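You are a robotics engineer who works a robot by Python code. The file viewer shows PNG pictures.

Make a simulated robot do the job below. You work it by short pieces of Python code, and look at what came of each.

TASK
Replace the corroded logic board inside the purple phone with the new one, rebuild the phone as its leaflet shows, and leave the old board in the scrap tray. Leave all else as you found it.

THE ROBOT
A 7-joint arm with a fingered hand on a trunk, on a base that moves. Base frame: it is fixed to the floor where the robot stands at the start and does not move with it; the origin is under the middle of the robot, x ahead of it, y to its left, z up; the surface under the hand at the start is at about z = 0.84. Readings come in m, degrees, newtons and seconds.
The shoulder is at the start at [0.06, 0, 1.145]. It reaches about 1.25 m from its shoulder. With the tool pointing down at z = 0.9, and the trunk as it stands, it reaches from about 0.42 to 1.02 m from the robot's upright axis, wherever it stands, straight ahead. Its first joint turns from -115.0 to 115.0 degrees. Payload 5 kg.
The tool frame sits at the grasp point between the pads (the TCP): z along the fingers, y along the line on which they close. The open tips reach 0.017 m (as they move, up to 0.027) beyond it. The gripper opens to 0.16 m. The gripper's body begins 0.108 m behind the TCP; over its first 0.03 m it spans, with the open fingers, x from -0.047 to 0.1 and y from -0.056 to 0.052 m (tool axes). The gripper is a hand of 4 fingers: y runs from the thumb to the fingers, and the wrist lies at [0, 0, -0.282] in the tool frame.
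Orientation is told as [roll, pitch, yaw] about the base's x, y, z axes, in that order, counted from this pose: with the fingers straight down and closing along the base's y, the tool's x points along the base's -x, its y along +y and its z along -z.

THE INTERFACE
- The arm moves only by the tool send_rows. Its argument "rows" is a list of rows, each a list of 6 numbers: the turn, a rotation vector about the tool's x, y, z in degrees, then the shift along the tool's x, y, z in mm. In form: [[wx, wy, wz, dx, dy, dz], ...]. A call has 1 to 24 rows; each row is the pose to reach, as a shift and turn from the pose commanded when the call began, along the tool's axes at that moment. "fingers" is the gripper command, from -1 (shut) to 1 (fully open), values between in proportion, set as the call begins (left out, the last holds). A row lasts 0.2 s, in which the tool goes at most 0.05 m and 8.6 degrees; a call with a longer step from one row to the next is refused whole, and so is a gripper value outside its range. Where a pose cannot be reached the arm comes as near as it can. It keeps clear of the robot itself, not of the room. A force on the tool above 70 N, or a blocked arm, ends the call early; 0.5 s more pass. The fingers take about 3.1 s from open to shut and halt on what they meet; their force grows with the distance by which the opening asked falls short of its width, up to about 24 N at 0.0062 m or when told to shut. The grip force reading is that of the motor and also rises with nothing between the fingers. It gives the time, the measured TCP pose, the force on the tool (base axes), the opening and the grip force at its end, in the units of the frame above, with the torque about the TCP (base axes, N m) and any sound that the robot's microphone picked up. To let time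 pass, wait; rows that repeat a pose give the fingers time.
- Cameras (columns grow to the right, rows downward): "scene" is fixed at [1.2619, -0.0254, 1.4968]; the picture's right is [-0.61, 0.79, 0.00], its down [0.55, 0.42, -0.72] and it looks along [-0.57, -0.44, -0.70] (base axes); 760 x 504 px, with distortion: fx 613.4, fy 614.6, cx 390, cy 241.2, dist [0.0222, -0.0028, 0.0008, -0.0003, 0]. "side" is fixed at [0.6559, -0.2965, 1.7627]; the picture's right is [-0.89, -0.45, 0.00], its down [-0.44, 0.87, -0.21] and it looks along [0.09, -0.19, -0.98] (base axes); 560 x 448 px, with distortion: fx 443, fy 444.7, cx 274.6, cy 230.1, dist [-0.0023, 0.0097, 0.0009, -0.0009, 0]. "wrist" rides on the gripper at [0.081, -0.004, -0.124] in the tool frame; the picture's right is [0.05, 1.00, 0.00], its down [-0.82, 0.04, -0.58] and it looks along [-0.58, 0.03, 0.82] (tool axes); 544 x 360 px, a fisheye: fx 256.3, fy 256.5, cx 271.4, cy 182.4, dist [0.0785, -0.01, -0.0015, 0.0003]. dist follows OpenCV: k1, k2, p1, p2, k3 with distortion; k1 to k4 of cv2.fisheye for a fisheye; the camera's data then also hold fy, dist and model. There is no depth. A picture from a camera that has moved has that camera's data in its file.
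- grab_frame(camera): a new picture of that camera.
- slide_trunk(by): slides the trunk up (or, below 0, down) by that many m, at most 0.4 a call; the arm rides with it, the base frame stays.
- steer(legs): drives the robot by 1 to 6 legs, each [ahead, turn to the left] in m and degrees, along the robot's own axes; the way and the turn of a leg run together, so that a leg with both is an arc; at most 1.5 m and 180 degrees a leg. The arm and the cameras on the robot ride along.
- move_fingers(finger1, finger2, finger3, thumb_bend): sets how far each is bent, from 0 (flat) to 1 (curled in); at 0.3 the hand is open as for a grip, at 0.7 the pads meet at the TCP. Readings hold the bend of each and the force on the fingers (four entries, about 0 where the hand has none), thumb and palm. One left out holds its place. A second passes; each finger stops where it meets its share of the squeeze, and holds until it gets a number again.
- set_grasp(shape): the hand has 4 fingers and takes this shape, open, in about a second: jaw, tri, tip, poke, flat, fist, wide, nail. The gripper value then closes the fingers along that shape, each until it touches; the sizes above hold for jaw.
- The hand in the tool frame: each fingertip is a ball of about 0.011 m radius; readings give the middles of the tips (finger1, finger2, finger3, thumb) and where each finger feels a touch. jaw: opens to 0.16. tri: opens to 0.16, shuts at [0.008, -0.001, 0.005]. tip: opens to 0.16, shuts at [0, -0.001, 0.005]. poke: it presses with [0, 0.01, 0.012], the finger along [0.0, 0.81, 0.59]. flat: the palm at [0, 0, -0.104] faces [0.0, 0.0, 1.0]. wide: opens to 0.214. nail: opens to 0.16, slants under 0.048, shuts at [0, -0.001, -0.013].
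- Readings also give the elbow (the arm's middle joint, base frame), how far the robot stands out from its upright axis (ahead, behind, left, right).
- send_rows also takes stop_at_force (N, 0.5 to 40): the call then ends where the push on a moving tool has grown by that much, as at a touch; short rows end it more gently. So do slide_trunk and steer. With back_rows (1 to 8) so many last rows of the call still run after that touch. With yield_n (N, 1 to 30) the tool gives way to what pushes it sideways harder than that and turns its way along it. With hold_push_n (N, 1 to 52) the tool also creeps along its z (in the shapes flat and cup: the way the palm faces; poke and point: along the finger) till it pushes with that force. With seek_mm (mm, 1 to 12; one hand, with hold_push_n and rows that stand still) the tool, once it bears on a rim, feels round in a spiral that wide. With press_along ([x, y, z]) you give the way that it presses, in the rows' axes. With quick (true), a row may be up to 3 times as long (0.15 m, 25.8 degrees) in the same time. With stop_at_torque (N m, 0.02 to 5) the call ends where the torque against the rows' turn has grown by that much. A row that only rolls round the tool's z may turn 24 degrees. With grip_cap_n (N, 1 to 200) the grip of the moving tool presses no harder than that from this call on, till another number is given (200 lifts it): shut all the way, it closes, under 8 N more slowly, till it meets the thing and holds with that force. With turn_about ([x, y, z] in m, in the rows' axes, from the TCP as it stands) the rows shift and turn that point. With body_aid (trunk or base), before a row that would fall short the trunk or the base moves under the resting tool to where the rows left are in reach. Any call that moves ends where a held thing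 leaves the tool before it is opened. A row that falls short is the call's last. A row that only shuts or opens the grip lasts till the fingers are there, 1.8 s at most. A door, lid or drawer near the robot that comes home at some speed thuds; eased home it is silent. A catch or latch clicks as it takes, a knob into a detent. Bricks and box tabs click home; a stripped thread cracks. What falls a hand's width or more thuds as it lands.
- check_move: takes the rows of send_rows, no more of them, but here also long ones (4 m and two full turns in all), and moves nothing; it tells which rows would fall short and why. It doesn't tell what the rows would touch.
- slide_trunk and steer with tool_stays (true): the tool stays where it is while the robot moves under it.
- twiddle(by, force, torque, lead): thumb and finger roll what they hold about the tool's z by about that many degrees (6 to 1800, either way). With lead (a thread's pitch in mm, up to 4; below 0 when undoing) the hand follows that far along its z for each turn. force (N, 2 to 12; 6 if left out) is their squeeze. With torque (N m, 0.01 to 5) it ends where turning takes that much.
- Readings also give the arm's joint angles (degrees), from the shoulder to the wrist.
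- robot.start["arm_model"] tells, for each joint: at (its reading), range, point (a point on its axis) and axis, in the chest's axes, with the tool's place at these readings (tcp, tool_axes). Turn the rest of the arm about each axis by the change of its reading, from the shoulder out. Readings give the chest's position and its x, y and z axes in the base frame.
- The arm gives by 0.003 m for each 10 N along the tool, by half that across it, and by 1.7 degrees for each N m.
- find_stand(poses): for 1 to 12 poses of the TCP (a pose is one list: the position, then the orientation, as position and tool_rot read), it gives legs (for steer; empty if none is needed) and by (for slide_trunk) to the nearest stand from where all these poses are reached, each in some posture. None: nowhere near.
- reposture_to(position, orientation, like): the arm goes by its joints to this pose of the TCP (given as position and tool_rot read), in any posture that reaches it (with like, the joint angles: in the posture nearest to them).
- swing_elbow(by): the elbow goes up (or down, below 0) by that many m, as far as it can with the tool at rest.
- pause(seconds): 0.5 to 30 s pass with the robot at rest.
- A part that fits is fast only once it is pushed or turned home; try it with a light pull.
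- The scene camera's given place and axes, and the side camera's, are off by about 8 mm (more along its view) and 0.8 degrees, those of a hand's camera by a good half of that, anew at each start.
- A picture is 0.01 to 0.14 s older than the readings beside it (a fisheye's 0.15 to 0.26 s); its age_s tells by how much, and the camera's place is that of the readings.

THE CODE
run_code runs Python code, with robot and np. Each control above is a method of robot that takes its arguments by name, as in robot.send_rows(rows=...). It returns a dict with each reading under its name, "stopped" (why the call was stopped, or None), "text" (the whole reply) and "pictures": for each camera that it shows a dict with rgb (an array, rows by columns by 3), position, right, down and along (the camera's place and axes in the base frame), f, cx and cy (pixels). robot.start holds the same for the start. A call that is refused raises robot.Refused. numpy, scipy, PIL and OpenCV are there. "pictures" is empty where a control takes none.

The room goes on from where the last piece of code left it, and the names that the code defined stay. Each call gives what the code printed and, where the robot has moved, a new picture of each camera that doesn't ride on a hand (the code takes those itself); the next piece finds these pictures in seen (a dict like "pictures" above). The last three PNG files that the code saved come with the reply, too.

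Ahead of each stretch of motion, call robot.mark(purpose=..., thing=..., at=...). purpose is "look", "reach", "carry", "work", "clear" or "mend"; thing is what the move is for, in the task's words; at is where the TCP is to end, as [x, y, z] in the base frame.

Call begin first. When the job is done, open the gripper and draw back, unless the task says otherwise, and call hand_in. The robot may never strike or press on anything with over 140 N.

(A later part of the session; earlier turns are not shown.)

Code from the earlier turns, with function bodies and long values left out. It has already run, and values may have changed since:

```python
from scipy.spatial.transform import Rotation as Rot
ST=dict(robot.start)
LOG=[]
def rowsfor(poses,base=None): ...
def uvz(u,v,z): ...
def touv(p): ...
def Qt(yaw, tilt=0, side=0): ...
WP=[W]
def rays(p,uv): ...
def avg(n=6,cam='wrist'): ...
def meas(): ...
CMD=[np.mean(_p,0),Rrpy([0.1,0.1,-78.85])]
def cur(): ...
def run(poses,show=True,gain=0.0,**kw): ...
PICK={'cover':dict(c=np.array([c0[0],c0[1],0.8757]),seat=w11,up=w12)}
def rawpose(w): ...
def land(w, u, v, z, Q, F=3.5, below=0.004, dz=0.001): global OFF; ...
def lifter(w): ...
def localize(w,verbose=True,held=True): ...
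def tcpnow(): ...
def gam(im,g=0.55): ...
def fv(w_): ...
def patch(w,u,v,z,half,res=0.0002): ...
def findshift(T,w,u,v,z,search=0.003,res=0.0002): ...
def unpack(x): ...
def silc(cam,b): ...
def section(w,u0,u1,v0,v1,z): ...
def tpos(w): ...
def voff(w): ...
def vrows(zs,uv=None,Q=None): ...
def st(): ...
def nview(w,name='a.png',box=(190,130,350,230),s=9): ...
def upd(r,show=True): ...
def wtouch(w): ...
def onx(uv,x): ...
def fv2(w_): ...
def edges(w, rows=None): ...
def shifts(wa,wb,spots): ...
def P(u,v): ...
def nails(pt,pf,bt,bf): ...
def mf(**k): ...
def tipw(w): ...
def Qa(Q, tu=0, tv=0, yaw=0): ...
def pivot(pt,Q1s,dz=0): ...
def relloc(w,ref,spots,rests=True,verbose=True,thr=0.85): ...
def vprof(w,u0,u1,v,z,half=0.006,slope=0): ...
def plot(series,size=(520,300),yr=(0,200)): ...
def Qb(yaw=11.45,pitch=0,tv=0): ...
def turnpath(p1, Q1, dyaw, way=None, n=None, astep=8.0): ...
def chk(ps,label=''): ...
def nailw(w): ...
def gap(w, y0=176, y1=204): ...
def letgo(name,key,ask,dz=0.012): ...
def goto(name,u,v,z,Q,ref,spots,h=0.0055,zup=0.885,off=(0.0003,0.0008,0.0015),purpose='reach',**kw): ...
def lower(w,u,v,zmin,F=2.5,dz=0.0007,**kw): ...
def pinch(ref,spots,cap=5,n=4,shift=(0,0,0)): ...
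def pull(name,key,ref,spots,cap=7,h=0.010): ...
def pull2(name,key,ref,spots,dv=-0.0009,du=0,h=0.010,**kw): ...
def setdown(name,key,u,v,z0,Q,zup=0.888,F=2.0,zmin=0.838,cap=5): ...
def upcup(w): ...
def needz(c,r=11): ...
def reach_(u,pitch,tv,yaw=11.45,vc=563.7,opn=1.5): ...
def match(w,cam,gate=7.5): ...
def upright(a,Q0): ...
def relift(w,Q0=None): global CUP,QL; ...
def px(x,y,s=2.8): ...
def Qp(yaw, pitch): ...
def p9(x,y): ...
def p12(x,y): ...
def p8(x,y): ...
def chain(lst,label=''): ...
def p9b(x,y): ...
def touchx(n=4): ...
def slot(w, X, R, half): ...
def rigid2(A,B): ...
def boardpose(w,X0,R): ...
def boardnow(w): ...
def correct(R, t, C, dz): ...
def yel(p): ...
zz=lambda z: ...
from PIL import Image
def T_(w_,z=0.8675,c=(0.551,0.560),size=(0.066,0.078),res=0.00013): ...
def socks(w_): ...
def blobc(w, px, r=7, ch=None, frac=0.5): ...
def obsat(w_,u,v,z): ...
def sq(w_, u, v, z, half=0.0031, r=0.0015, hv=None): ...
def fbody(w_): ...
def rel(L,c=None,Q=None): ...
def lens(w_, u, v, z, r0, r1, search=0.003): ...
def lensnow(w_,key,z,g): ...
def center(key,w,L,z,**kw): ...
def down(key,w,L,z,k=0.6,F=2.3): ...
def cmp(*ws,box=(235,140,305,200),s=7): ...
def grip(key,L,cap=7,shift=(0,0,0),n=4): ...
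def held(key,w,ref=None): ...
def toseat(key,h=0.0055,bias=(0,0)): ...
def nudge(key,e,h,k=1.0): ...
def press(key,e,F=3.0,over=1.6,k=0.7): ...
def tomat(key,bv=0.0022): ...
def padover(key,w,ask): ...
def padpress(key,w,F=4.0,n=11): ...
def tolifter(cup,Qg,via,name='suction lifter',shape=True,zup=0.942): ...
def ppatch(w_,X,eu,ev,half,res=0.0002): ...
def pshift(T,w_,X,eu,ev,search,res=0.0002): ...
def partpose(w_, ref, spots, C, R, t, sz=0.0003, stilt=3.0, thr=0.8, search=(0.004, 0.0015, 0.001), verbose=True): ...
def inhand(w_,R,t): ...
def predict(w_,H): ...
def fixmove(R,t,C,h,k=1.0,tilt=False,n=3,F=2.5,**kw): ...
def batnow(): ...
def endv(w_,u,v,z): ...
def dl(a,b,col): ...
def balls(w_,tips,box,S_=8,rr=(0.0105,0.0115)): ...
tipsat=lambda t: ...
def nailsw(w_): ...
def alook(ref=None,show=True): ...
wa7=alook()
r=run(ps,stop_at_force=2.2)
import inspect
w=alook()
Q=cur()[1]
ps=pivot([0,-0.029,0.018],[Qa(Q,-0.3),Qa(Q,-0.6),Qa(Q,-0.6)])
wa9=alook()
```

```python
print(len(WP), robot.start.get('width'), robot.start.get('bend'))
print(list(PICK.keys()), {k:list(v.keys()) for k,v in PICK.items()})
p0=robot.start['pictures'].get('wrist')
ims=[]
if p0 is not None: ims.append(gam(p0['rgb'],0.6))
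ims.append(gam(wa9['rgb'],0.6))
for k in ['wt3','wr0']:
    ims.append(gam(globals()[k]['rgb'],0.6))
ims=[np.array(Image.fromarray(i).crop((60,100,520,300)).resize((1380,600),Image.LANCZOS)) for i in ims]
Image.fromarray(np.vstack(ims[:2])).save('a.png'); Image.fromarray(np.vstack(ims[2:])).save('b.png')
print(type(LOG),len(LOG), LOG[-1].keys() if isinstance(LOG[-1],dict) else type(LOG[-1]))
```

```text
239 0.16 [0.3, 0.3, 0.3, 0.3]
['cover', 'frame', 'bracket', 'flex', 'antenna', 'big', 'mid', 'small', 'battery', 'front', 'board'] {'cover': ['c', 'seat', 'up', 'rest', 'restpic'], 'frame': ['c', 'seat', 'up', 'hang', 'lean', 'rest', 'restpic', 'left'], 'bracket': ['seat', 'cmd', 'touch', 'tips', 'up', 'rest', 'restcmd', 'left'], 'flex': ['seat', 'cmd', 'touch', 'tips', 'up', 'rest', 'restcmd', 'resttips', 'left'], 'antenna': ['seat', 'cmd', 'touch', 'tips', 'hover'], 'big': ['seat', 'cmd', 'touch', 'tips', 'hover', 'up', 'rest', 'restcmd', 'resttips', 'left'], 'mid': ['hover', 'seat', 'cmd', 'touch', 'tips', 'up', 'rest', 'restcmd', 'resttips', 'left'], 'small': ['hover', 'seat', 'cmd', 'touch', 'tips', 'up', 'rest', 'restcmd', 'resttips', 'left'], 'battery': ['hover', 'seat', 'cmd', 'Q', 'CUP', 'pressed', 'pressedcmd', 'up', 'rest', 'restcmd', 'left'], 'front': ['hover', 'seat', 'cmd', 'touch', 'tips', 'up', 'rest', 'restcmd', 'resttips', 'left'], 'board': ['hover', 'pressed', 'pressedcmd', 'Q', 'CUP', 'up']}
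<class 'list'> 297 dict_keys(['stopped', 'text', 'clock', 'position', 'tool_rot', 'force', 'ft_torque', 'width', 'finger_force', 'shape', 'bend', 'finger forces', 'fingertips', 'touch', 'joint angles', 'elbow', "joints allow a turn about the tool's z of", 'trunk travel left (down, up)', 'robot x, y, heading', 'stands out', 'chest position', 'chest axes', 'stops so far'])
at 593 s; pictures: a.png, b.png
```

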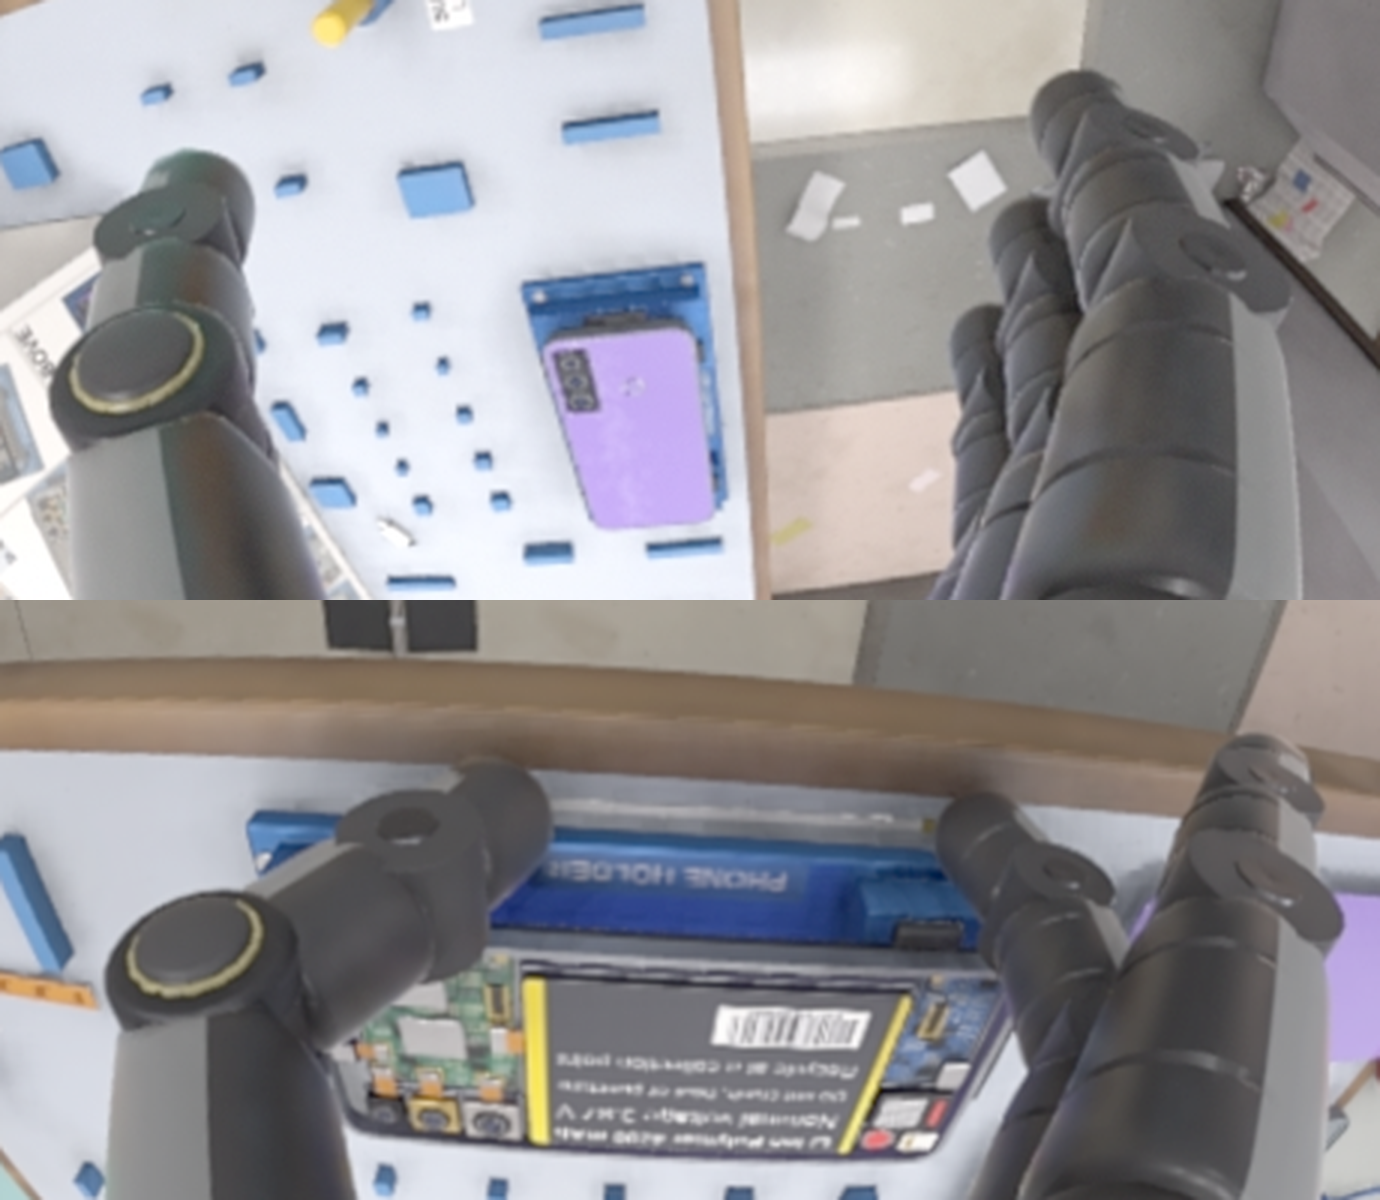

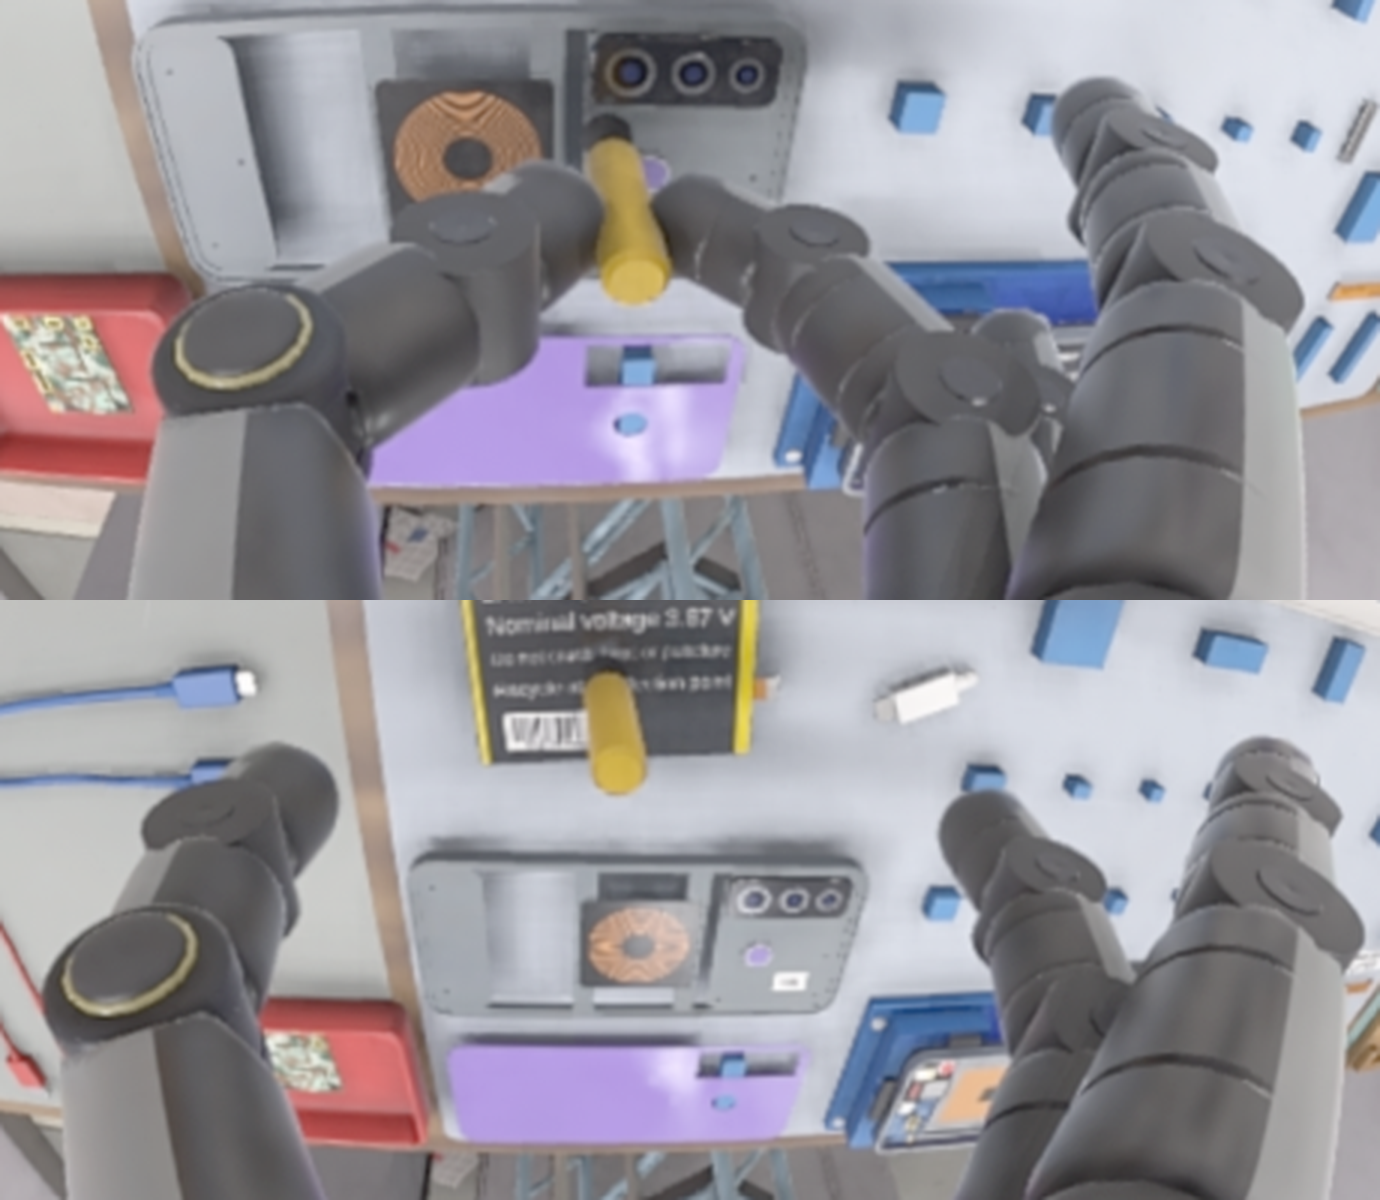

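```python
def toolpt(w,px,x):
    p,Q=rawpose(w); c=dict(w); c.update(w['raw']); d=rays(c,np.array([px],float))[0] if np.ndim(rays(c,np.array([px],float)))>1 else rays(c,np.array([px],float))
    o=Q.T@(np.array(c['position'])-p); d=Q.T@d; t=(x-o[0])/d[0]; return (o+t*d)*1000
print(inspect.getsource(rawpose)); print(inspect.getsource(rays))
for nm,px,x in [('thumb .3',(111.7,172.7),0.015),('finger1 .3',(60+1145/3,100+130/3),0.042),('thumb .63',(196,174.3),0.015),('finger .37',(413.3,190),0.012),('finger wt3',(331.7,177.3),0.012),('thumb wt3',(60+462/3,100+228/3),0.015),('thumb wr0',(60+212/3,100+212/3),0.015)]:
    print(nm,toolpt(wa9,px,x).round(1))
seen_=set()
for L in LOG:
    t=L.get('touch')
    if t and any(t):
        for i in (1,3):
            if t[i]:
                d=(np.array(t[i])-np.array(L['fingertips'][i]))*1000
                if d[2]>7: 
                    key=(L['shape'],i,round(L['bend'][i],2),tuple(d.round(0)))
                    if key not in seen_: seen_.add(key); print(L['clock'],L['shape'],'FT'[i==3],L['bend'][i],'ball',np.array(L['fingertips'][i][1:])*1000,'off',d.round(1),'|%.1f|'%np.linalg.norm(d[1:]),L['finger forces'][1 if i==1 else 4])
```

```text
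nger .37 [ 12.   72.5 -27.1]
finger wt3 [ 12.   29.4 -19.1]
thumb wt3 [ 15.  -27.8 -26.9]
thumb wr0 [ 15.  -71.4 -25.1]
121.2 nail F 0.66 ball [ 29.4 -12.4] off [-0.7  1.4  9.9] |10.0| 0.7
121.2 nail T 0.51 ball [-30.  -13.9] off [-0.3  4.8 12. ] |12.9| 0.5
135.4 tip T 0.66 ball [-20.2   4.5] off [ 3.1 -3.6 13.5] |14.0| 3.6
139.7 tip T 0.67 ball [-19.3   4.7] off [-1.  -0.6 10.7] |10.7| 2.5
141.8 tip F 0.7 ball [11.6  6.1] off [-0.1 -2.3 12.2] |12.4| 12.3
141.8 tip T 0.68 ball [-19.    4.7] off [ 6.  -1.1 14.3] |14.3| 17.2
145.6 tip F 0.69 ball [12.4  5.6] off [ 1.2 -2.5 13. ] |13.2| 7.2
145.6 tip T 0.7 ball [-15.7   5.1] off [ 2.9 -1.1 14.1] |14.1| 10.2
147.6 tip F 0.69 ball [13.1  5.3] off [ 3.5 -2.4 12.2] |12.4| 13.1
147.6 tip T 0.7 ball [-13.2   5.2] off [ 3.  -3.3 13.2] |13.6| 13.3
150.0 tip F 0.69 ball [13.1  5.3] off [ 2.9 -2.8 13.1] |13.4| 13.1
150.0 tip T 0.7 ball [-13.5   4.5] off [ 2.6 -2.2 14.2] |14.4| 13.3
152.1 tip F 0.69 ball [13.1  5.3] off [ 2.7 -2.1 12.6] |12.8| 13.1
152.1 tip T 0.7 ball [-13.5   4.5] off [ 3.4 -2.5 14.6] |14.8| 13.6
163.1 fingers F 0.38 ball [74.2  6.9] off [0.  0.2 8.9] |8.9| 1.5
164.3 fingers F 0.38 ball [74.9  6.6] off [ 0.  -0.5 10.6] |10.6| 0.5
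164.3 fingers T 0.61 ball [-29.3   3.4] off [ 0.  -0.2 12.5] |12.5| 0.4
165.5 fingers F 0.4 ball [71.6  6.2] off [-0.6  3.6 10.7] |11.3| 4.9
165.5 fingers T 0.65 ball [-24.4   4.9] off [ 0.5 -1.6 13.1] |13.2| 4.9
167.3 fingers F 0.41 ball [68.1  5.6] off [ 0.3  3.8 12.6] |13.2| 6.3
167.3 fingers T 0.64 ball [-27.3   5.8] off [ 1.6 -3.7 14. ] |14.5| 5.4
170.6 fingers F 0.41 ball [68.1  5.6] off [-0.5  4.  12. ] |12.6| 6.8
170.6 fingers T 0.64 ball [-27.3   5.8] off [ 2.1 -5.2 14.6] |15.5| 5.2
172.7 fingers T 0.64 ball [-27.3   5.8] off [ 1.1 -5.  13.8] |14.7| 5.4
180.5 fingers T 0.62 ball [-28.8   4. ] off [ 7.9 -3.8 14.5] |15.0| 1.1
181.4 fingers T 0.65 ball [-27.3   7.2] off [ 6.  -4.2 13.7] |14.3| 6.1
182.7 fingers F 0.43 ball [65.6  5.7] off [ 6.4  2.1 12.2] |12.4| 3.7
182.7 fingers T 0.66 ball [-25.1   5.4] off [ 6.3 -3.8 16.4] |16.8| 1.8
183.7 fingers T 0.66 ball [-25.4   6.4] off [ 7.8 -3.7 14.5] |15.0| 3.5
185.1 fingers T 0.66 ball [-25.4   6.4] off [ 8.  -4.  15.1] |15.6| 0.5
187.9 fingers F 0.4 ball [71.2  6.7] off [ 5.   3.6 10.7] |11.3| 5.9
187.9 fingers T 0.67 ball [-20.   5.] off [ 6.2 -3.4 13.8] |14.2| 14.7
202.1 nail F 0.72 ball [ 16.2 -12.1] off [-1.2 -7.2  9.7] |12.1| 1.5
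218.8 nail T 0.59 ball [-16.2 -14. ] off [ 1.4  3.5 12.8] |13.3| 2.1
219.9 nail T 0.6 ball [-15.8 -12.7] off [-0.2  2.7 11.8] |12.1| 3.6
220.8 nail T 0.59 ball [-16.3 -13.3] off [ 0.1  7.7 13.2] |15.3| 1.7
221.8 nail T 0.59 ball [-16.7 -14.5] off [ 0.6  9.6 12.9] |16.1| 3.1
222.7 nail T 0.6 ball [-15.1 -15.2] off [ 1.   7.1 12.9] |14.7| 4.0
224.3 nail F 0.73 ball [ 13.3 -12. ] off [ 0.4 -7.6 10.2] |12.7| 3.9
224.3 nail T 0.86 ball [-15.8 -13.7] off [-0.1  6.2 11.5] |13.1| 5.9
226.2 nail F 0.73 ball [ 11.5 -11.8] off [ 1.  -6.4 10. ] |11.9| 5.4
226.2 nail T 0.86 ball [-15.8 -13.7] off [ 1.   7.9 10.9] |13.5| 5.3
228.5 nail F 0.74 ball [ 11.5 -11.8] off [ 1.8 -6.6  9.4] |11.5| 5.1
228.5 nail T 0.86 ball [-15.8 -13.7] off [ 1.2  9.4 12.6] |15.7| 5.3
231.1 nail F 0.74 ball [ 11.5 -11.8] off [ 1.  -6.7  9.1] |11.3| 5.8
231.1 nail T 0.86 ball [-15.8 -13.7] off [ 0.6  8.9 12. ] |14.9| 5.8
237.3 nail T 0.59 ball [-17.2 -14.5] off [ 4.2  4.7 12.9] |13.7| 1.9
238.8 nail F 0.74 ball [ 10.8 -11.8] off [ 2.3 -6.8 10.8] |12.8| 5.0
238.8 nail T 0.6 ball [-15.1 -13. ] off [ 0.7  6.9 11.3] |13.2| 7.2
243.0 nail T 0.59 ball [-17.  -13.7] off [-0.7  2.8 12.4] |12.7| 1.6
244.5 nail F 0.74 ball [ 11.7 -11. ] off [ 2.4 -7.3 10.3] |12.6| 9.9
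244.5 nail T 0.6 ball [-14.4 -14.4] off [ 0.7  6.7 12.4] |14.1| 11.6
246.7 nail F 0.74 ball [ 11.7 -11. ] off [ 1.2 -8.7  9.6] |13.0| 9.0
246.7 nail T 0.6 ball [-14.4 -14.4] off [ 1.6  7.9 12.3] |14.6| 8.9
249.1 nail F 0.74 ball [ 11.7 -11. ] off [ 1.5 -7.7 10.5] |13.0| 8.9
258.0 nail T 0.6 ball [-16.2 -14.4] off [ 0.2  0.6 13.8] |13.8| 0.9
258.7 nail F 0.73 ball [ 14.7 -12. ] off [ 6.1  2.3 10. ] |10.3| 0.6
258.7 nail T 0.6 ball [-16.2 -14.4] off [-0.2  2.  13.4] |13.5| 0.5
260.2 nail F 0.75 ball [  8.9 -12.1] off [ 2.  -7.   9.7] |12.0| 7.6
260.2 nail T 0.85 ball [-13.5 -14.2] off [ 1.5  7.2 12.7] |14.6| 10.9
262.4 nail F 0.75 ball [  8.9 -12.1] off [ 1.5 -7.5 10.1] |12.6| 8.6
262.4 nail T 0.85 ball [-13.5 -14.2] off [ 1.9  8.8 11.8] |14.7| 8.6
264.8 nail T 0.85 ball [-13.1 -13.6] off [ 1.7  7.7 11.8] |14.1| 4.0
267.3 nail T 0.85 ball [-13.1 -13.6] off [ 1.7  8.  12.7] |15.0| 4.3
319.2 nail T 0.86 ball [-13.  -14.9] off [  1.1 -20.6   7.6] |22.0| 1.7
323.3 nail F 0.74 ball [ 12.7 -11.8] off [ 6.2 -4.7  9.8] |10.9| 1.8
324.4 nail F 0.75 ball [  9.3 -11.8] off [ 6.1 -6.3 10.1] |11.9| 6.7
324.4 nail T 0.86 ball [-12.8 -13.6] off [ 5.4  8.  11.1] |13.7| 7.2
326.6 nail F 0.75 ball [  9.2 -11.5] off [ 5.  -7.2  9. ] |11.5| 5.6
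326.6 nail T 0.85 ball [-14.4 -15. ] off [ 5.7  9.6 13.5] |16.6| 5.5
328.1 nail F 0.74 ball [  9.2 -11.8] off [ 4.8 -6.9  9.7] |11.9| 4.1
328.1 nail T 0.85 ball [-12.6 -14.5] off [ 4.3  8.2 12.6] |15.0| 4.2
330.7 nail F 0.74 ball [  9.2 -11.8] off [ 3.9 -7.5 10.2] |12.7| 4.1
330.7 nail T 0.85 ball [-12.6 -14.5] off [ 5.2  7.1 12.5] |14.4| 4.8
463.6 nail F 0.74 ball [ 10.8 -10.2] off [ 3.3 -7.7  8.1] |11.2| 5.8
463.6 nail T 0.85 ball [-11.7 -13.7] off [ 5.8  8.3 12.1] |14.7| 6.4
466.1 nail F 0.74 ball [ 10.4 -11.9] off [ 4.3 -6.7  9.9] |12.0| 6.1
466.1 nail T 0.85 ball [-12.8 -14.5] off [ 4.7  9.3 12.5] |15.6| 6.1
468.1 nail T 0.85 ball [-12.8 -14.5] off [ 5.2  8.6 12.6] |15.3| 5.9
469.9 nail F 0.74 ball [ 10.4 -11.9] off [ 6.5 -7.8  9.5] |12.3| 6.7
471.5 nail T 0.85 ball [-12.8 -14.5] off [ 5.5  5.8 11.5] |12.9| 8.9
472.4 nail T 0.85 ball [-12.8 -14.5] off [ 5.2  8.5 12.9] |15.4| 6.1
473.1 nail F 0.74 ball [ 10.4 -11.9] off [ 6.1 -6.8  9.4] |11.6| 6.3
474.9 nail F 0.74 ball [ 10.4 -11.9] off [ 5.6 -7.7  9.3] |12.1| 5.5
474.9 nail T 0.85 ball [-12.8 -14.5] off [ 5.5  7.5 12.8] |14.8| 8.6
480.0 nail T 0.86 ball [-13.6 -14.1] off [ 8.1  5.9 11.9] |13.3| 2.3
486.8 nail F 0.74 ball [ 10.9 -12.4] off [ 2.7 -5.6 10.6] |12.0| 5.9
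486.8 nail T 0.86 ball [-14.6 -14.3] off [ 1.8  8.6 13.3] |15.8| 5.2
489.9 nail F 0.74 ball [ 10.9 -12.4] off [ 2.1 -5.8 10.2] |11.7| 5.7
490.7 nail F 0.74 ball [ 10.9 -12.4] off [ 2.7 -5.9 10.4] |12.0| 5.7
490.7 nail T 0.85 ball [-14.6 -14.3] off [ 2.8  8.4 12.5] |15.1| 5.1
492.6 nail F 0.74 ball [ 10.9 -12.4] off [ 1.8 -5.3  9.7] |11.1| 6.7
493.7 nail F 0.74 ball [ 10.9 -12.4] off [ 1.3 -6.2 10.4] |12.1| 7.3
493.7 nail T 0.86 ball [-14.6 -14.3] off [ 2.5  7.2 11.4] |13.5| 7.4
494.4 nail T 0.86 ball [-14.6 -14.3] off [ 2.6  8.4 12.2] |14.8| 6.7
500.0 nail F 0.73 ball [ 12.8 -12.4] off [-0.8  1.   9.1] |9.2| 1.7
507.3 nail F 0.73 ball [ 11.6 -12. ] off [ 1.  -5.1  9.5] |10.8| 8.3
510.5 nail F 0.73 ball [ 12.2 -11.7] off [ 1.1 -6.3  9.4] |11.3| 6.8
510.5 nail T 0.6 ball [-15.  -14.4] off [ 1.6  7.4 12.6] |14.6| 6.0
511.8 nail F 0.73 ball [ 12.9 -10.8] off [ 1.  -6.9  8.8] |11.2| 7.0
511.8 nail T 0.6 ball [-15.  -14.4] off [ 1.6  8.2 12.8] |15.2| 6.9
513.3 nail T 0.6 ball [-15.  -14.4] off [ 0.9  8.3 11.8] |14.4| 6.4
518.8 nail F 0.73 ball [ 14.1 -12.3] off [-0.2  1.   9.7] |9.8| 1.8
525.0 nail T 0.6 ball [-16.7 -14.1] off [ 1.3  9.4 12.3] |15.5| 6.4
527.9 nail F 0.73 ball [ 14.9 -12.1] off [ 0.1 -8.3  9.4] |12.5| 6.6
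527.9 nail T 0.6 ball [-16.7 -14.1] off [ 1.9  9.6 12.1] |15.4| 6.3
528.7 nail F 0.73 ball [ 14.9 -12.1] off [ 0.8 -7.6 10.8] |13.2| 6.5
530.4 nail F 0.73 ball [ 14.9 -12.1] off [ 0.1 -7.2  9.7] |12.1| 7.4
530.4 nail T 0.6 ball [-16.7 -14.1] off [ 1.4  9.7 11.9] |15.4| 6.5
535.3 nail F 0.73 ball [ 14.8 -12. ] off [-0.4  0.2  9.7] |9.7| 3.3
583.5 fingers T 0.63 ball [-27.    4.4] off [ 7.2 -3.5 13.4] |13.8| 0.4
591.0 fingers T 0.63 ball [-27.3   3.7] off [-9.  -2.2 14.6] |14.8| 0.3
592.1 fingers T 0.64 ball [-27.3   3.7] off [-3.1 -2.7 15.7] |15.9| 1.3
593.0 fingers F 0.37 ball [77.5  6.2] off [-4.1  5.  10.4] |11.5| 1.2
at 593 s; pictures: none, as the robot has not moved
```

```python
mf(finger2=0.425,thumb_bend=0.658); wa10=alook()
```

```text
t 594.2 cup [592.3 502.2 858.2] rot [-1.0, 0.5, -78.7] Fuv [0.4 0.5 3.7] T [0.04, -0.23, 0.02] w 0.1357 stop None
   >> mean force: [0.65, 0.16, 2.14]
   tips [-0.0001, 0.0723, 0.0066] [-0.0007, -0.0226, 0.0059] touch [None, [-0.0032, 0.0775, 0.0172], None, None] ff [0.1, 2.4, 0.0, 0.0, 0.3, 0.1] 1.8 bend [0.01, 0.39, 0.01, 0.66] idle [0.0306, 0.124, -0.0144]
  loc n=12+0 rms 1.22 cmd [591.  504.1 857.3] vis-cmd [ 1.27 -2.02  1.38] [ 0.46 -0.55 -0.29]
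  rel n=11+9 rms 1.70 tcp [592.32 502.62 858.9 ] vis-cmd [ 1.35 -1.5   1.56] [ 0.58 -0.55 -0.33]
   nail tips: thumb [565.4 502.4 839. ] finger [668.  502.9 838.8]
    contact [669.5 506.1 840.3]
at 594 s; pictures: scene, side, a.png
```

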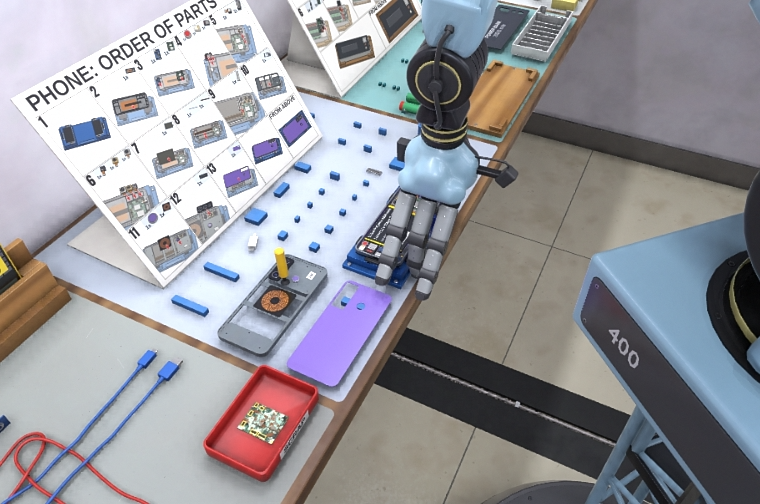

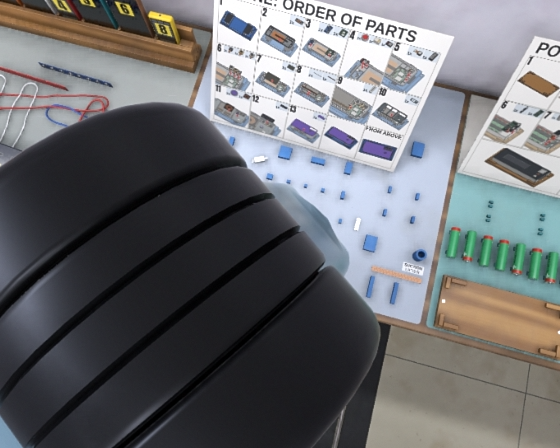

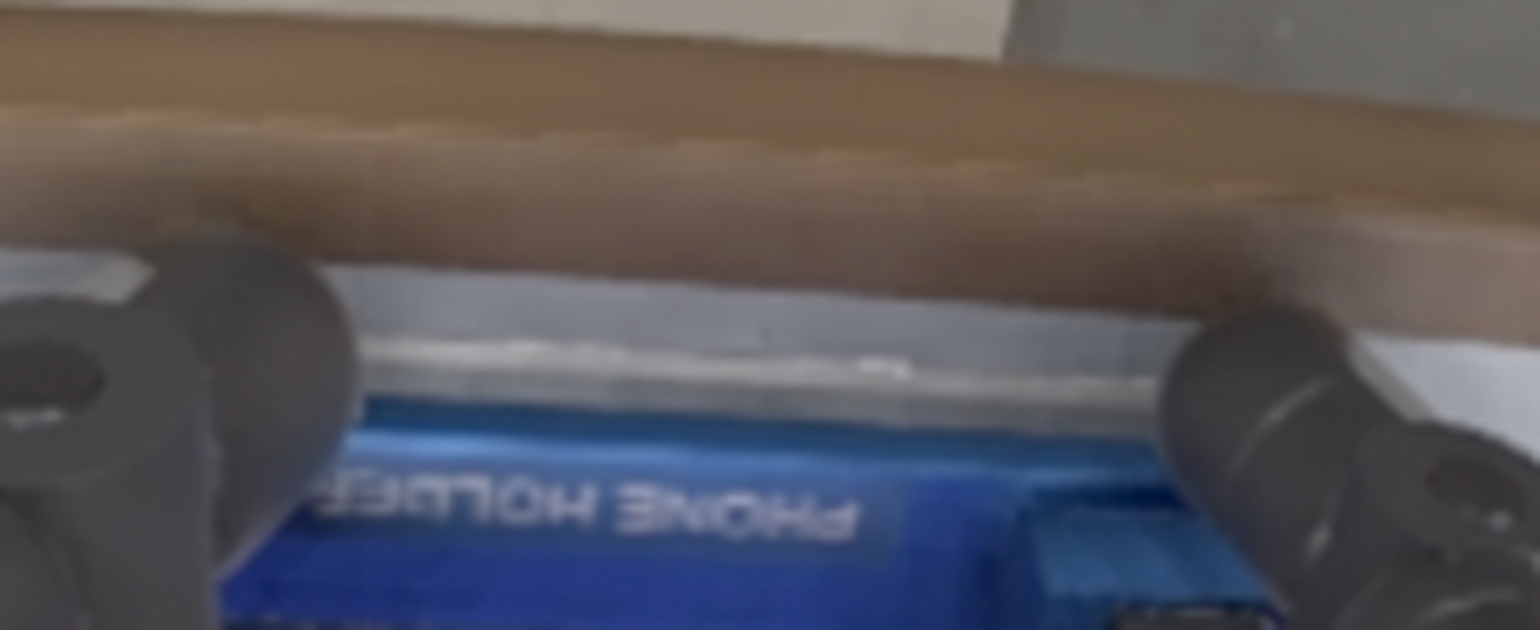

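```python
mf(finger2=0.428); wa11=alook()
```

```text
t 595.6 cup [592.4 503.2 859.7] rot [-1.0, 0.5, -78.7] Fuv [-0.8 -0.4  1.8] T [0.02, -0.2, 0.03] w 0.1348 stop None
   >> mean force: [-0.11, -0.04, 3.18]
   tips [0.0, 0.0689, 0.0068] [0.0006, -0.0224, 0.004] touch [None, [-0.005, 0.0724, 0.0177], None, [-0.0057, -0.0247, 0.0189]] ff [0.0, 9.8, 0.0, 0.0, 7.1, 0.1] 8.6 bend [0.01, 0.41, 0.01, 0.65] idle [0.0306, 0.124, -0.0144]
  loc n=12+0 rms 1.54 cmd [591.  504.1 857.3] vis-cmd [ 0.27 -1.65  2.4 ] [ 0.54 -0.47 -0.29]
  rel n=11+9 rms 2.83 tcp [591.24 502.52 859.62] vis-cmd [ 0.27 -1.6   2.28] [ 0.54 -0.55 -0.31]
   nail tips: thumb [564.5 502.3 841.6] finger [663.5 502.7 839.3]
    contact [663.3 507.7 840.6]
    contact [566.2 508.  841.1]
at 596 s; pictures: scene, side, a.png
```

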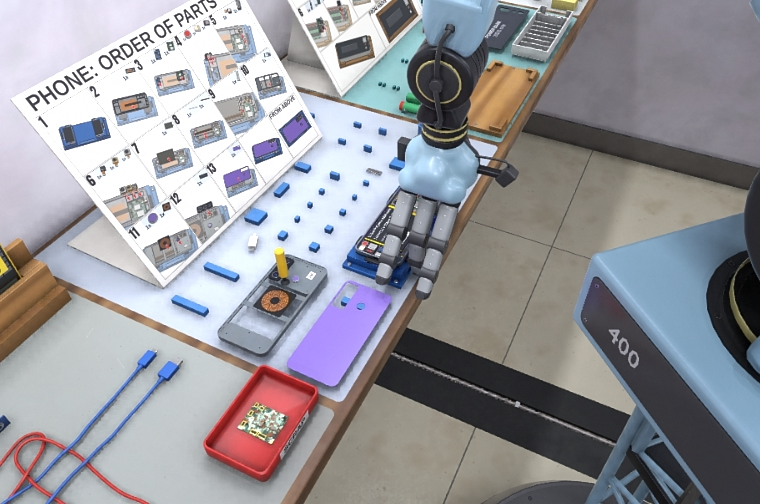

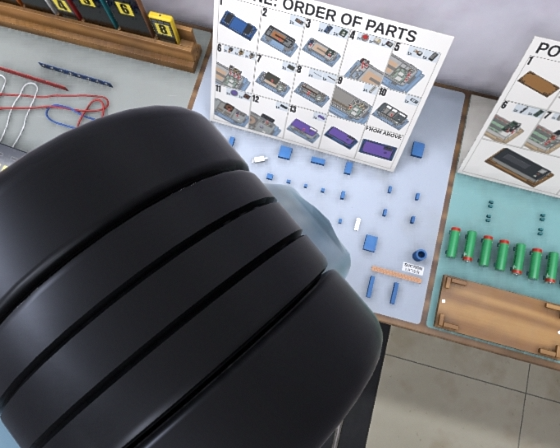

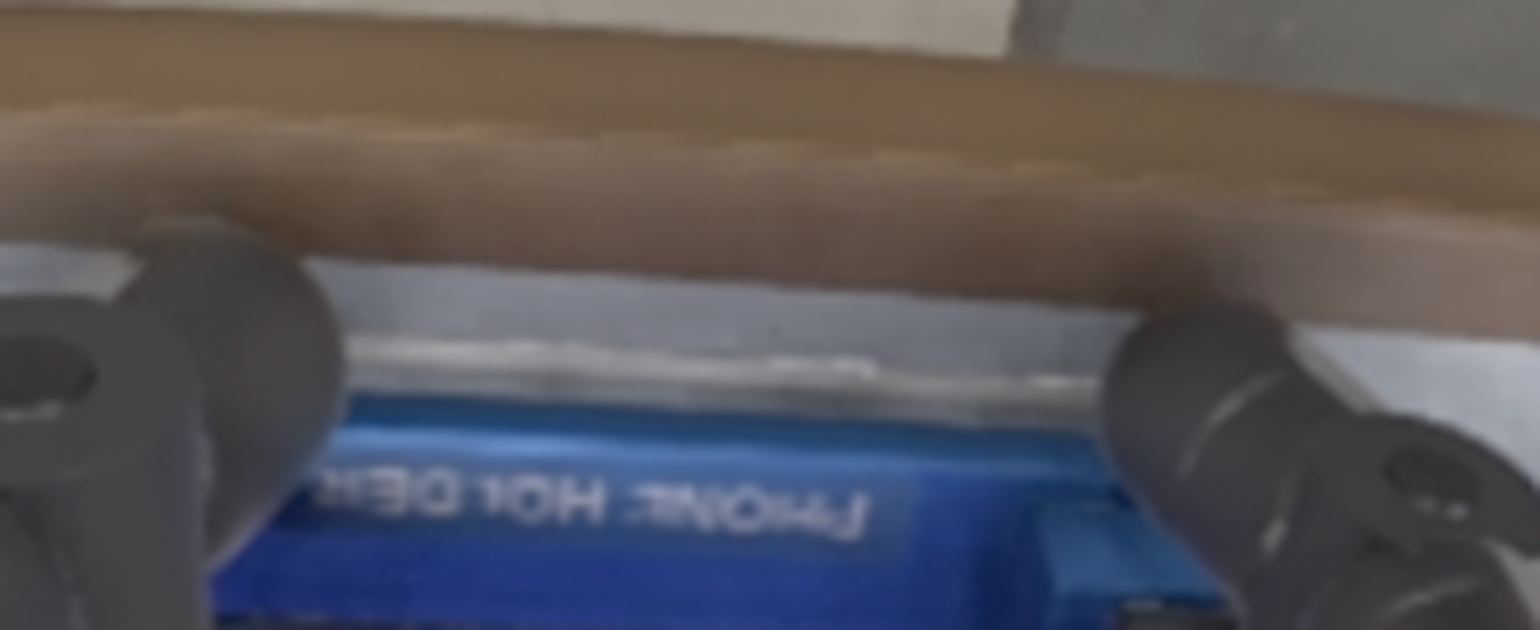

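```python
c=tcpnow()
robot.mark(purpose='mend',thing='antenna',at=list(uvz(c[0],c[1]-0.002,c[2]+0.012)))
run(rel([(0,0,1),(0,0,2.5),(0,-0.5,5),(0,-1.5,9),(0,-2,12),(0,-2,12)])); st(); wa12=alook()
```

```text
t 597.3 cup [592.2 499.6 870.9] rot [-1.3, 0.4, -78.6] Fuv [-0.2 -0.2  0.1] T [0.05, 0.0, 0.02] w 0.1362 stop None
   meas-cmd [ 1.2 -2.5  1.6]
   tips [-0.0004, 0.0678, 0.0058] [-0.0006, -0.0223, 0.0031] touch [None, [-0.0051, 0.0725, 0.0181], None, [-0.006, -0.0259, 0.0194]] ff [0.1, 1.0, 0.1, 0.0, 1.1, 0.0] 1.3 bend [0.01, 0.41, 0.01, 0.65] idle [0.0306, 0.124, -0.0144]
  loc n=12+0 rms 1.16 cmd [591.  502.1 869.3] vis-cmd [ 0.66 -2.33  0.97] [ 0.52 -0.22 -0.25]
  rel n=11+8 rms 1.36 tcp [591.8  499.91 870.31] vis-cmd [ 0.83 -2.2   0.97] [ 0.55 -0.25 -0.31]
   nail tips: thumb [565.1 499.7 853.3] finger [662.9 500.1 850.7]
    contact [663.8 505.2 850.5]
    contact [565.4 505.7 851.5]
at 597 s; pictures: scene, side, a.png
```

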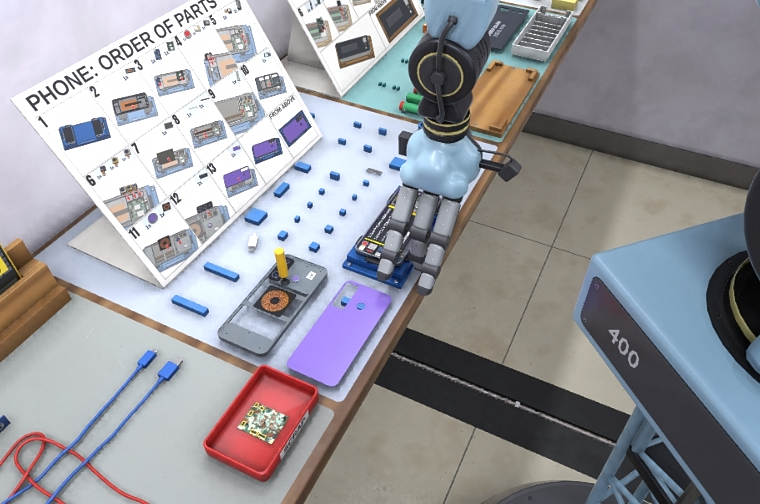

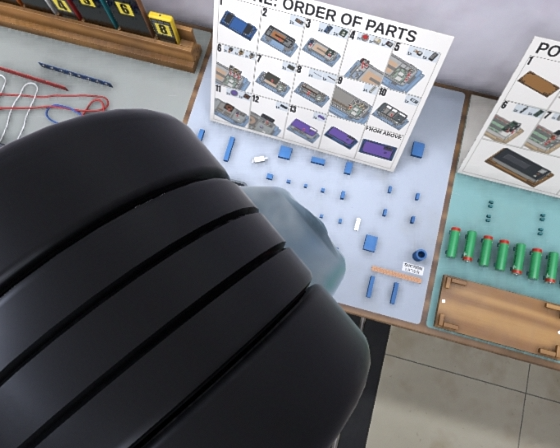

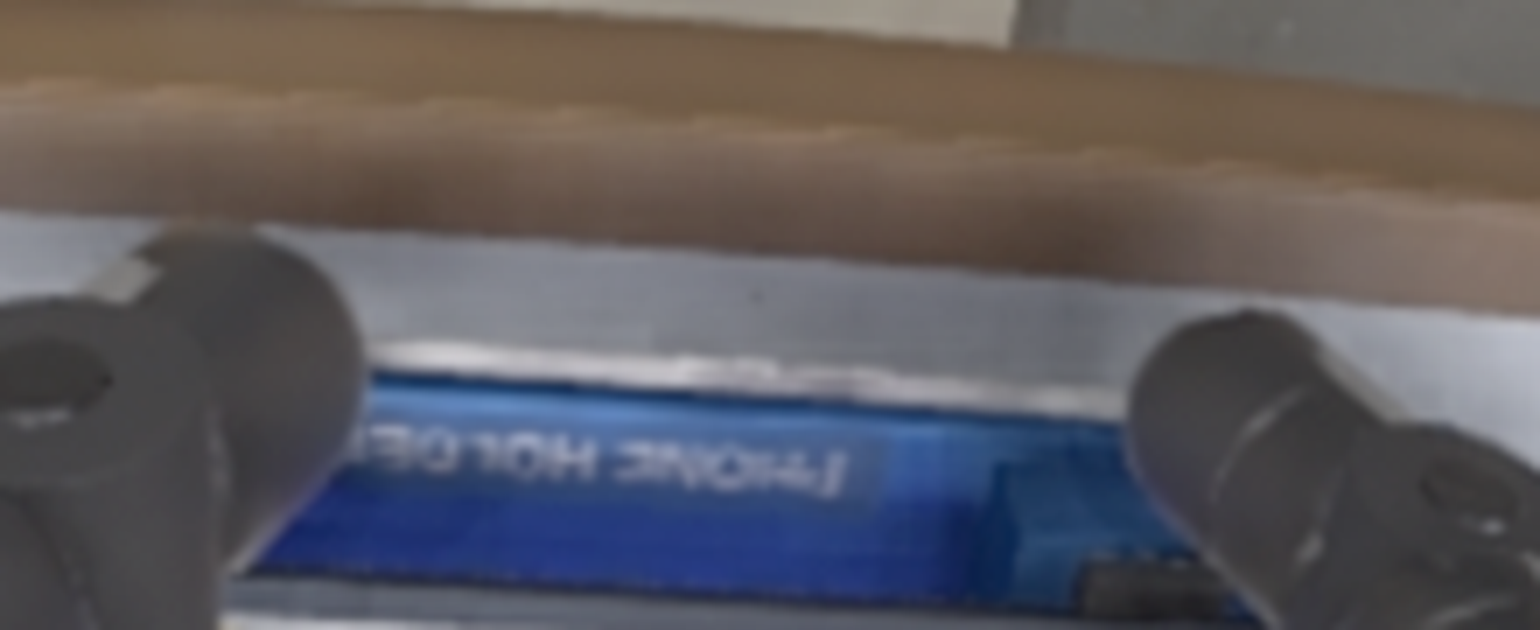

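```python
r=robot.grab_frame(camera='wrist'); print([k for k in r.keys()])
r=upd(robot.pause(seconds=0.5)); st()
Q11=Qt(11.45)
for pit in (0,62,-58,-62):
    Q=Qp(11.45,pit); print(pit,'tool z in uv',touv(Q[:,2]).round(2),'tool x',touv(Q[:,0]).round(2))
p=uvz(0.605,0.583,0.895)
ps=turnpath(p,Q11,90,way=[uvz(0.591,0.502,0.905)])
ps2=ps[1::3]+[ps[-1]]+[(uvz(0.605,0.561,0.878),Qp(11.45,a)) for a in (10,20,30,40,50,62,40,20,0,-20,-40,-50,-58)]
r=robot.check_move(rows=rowsfor(ps2)); print(r['text'][:900])
```

```text
['stopped', 'text', 'taken', 'pictures']
t 597.8 cup [592.3 499.7 870.8] rot [-1.3, 0.4, -78.6] Fuv [-0.8  0.1 -0.4] T [0.01, -0.01, 0.04] w 0.1377 stop None
   >> mean force: [0.01, 0.46, -0.01]
   tips [-0.0002, 0.0659, 0.0075] [0.0001, -0.0251, 0.0047] touch [None, [-0.0046, 0.0696, 0.0188], None, [-0.0059, -0.0284, 0.0192]] ff [0.0, 3.2, 0.1, 0.0, 3.2, 0.1] 3.5 bend [0.01, 0.42, 0.01, 0.64] idle [0.0306, 0.124, -0.0144]
0 tool z in uv [ 0.  0. -1.] tool x [-1. -0.  0.]
62 tool z in uv [-0.88 -0.   -0.47] tool x [-0.47  0.    0.88]
-58 tool z in uv [ 0.85  0.   -0.53] tool x [-0.53  0.   -0.85]
-62 tool z in uv [ 0.88  0.   -0.47] tool x [-0.47  0.   -0.88]
would fall short: row 15, 16, 17, 18 (row 15: the arm would meet the robot's body; short by 0.0 m and 13.0 degrees; another posture of the arm reaches the last pose; with body_aid the robot looks for a place from which the rows are in reach)
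fingertips at the last pose, as now bent (base frame): [[0.653, -0.311, 0.861], [0.698, -0.362, 0.875], [0.685, -0.306, 0.912], [0.713, -0.452, 0.876]]
at 598 s; pictures: scene, side
```

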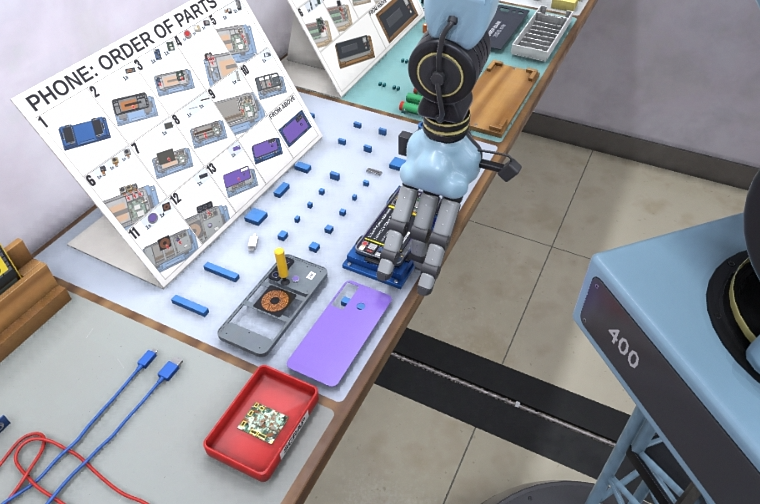

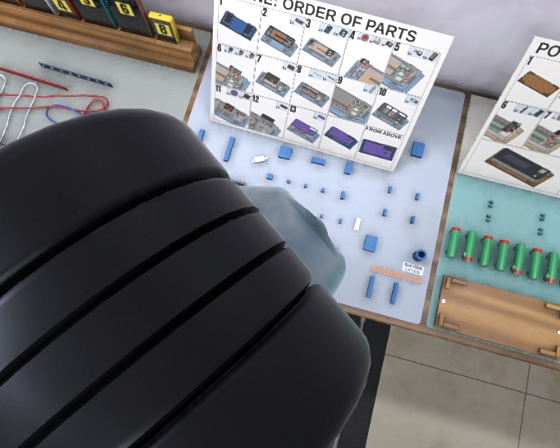

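```python
def ck(ps,label=''):
    r=robot.check_move(rows=rowsfor(ps)); t=r['text'].split('\n')[0]; print(label,'|',t[:260]); return r
P=uvz(0.605,0.561,0.878)
def route(yaw,pits,P=P,lean=None):
    dy=yaw+78.6; n=max(1,int(np.ceil(abs(dy)/35)))
    ps=[(uvz(0.595,0.52,0.905),cur()[1])]+[(uvz(0.605,0.561,0.905),Qt(-78.6+dy*(i+1)/n)) for i in range(n)]
    k=len(ps)
    return ps+[(P,Qp(yaw,a)) for a in pits],k
for yaw in (11.45,191.45,-168.55):
    for pits in ([-10,-20,-30,-40,-50,-58,-30,0,30,62],[15,30,45,62,30,0,-10,-20,-30,-40,-50,-58]):
        ps,k=route(yaw,pits)
        try: ck(ps,f'yaw {yaw} k={k} {pits}')
        except Exception as e: print(yaw,e)
print(robot.start['arm_model'])
print(touv(np.array([0.8174,0.0932,0])))
```

```text
yaw 11.45 k=4 [-10, -20, -30, -40, -50, -58, -30, 0, 30, 62] | would fall short: row 5, 7, 8, 9, 10, 11, 12 (row 5: the arm would meet the robot's body; short by 0.007 m and 2.0 degrees; another posture of the arm reaches the last pose; with body_aid the robot looks for a place from which the rows are in reach)
yaw 11.45 k=4 [15, 30, 45, 62, 30, 0, -10, -20, -30, -40, -50, -58] | would fall short: row 12, 13, 14, 15, 16 (row 12: the arm would meet the robot's body; short by 0.0 m and 10.0 degrees; another posture of the arm reaches the last pose; with body_aid the robot looks for a place from which the rows are in reach)
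yaw 191.45 k=9 [-10, -20, -30, -40, -50, -58, -30, 0, 30, 62] | would fall short: row 7, 8, 9, 11, 12, 13, 14, 15, 16, 17, 18, 19 (row 7: joint 5, 7 at its end (1 is at the shoulder); short by 0.001 m and 61.0 degrees; another posture of the arm reaches the last pose; with body_aid the robot looks for a place from which th
yaw 191.45 k=9 [15, 30, 45, 62, 30, 0, -10, -20, -30, -40, -50, -58] | would fall short: row 7, 8, 9, 11, 12, 13, 14, 15, 17, 18, 19, 20, 21 (row 7: joint 5, 7 at its end (1 is at the shoulder); short by 0.001 m and 61.0 degrees; another posture of the arm reaches the last pose; with body_aid the robot looks for a place from whic
yaw -168.55 k=4 [-10, -20, -30, -40, -50, -58, -30, 0, 30, 62] | would fall short: row 6, 7, 8, 9, 10, 11, 12, 13, 14 (row 6: joint 5, 7 at its end (1 is at the shoulder); short by 0.001 m and 11.0 degrees; another posture of the arm reaches the last pose; with body_aid the robot looks for a place from which the rows are in
yaw -168.55 k=4 [15, 30, 45, 62, 30, 0, -10, -20, -30, -40, -50, -58] | would fall short: row 6, 7, 8, 9, 10, 12, 13, 14, 15, 16 (row 6: the arm would meet the robot's body; short by 0.0 m and 12.0 degrees; another posture of the arm reaches the last pose; with body_aid the robot looks for a place from which the rows are in reach)
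{'at': [70.59, 23.19, 29.25, 112.15, -16.13, 47.96, -122.48], 'range': [[-112.0, 112.0], [-18.0, 155.0], [-147.0, 147.0], [2.0, 147.0], [-164.0, 164.0], [-115.0, 115.0], [-172.0, 172.0]], 'point': [[0.0665, 0.0185, -0.1041], [0.0671, 0.0203, -0.0041], [0.0876, -0.0328, 0.1344], [0.1666, -0.1828, 0.443], [0.2754, -0.269, 0.377], [0.4697, -0.4012, 0.1699], [0.4691, -0.4036, 0.0999]], 'axis': [[-0.0062, -0.0178, -0.9998], [0.9431, 0.3322, -0.0118], [0.1366, -0.3549, 0.9249], [0.6748, 0.7169, 0.1755], [0.6203, -0.422, -0.6612], [0.5371, 0.8428, -0.034], [-0.0091, -0.0345, -0.9994]], 'slides': [False, False, False, False, False, False, False], 'tcp': [0.4671, -0.411, -0.1117], 'tool_axes': [[-1.0, 0.0004, 0.0091], [0.0001, 0.9994, -0.0345], [-0.0091, -0.0345, -0.9994]]}
[0.8196 0.0709 0.    ]
at 598 s; pictures: scene, side
```

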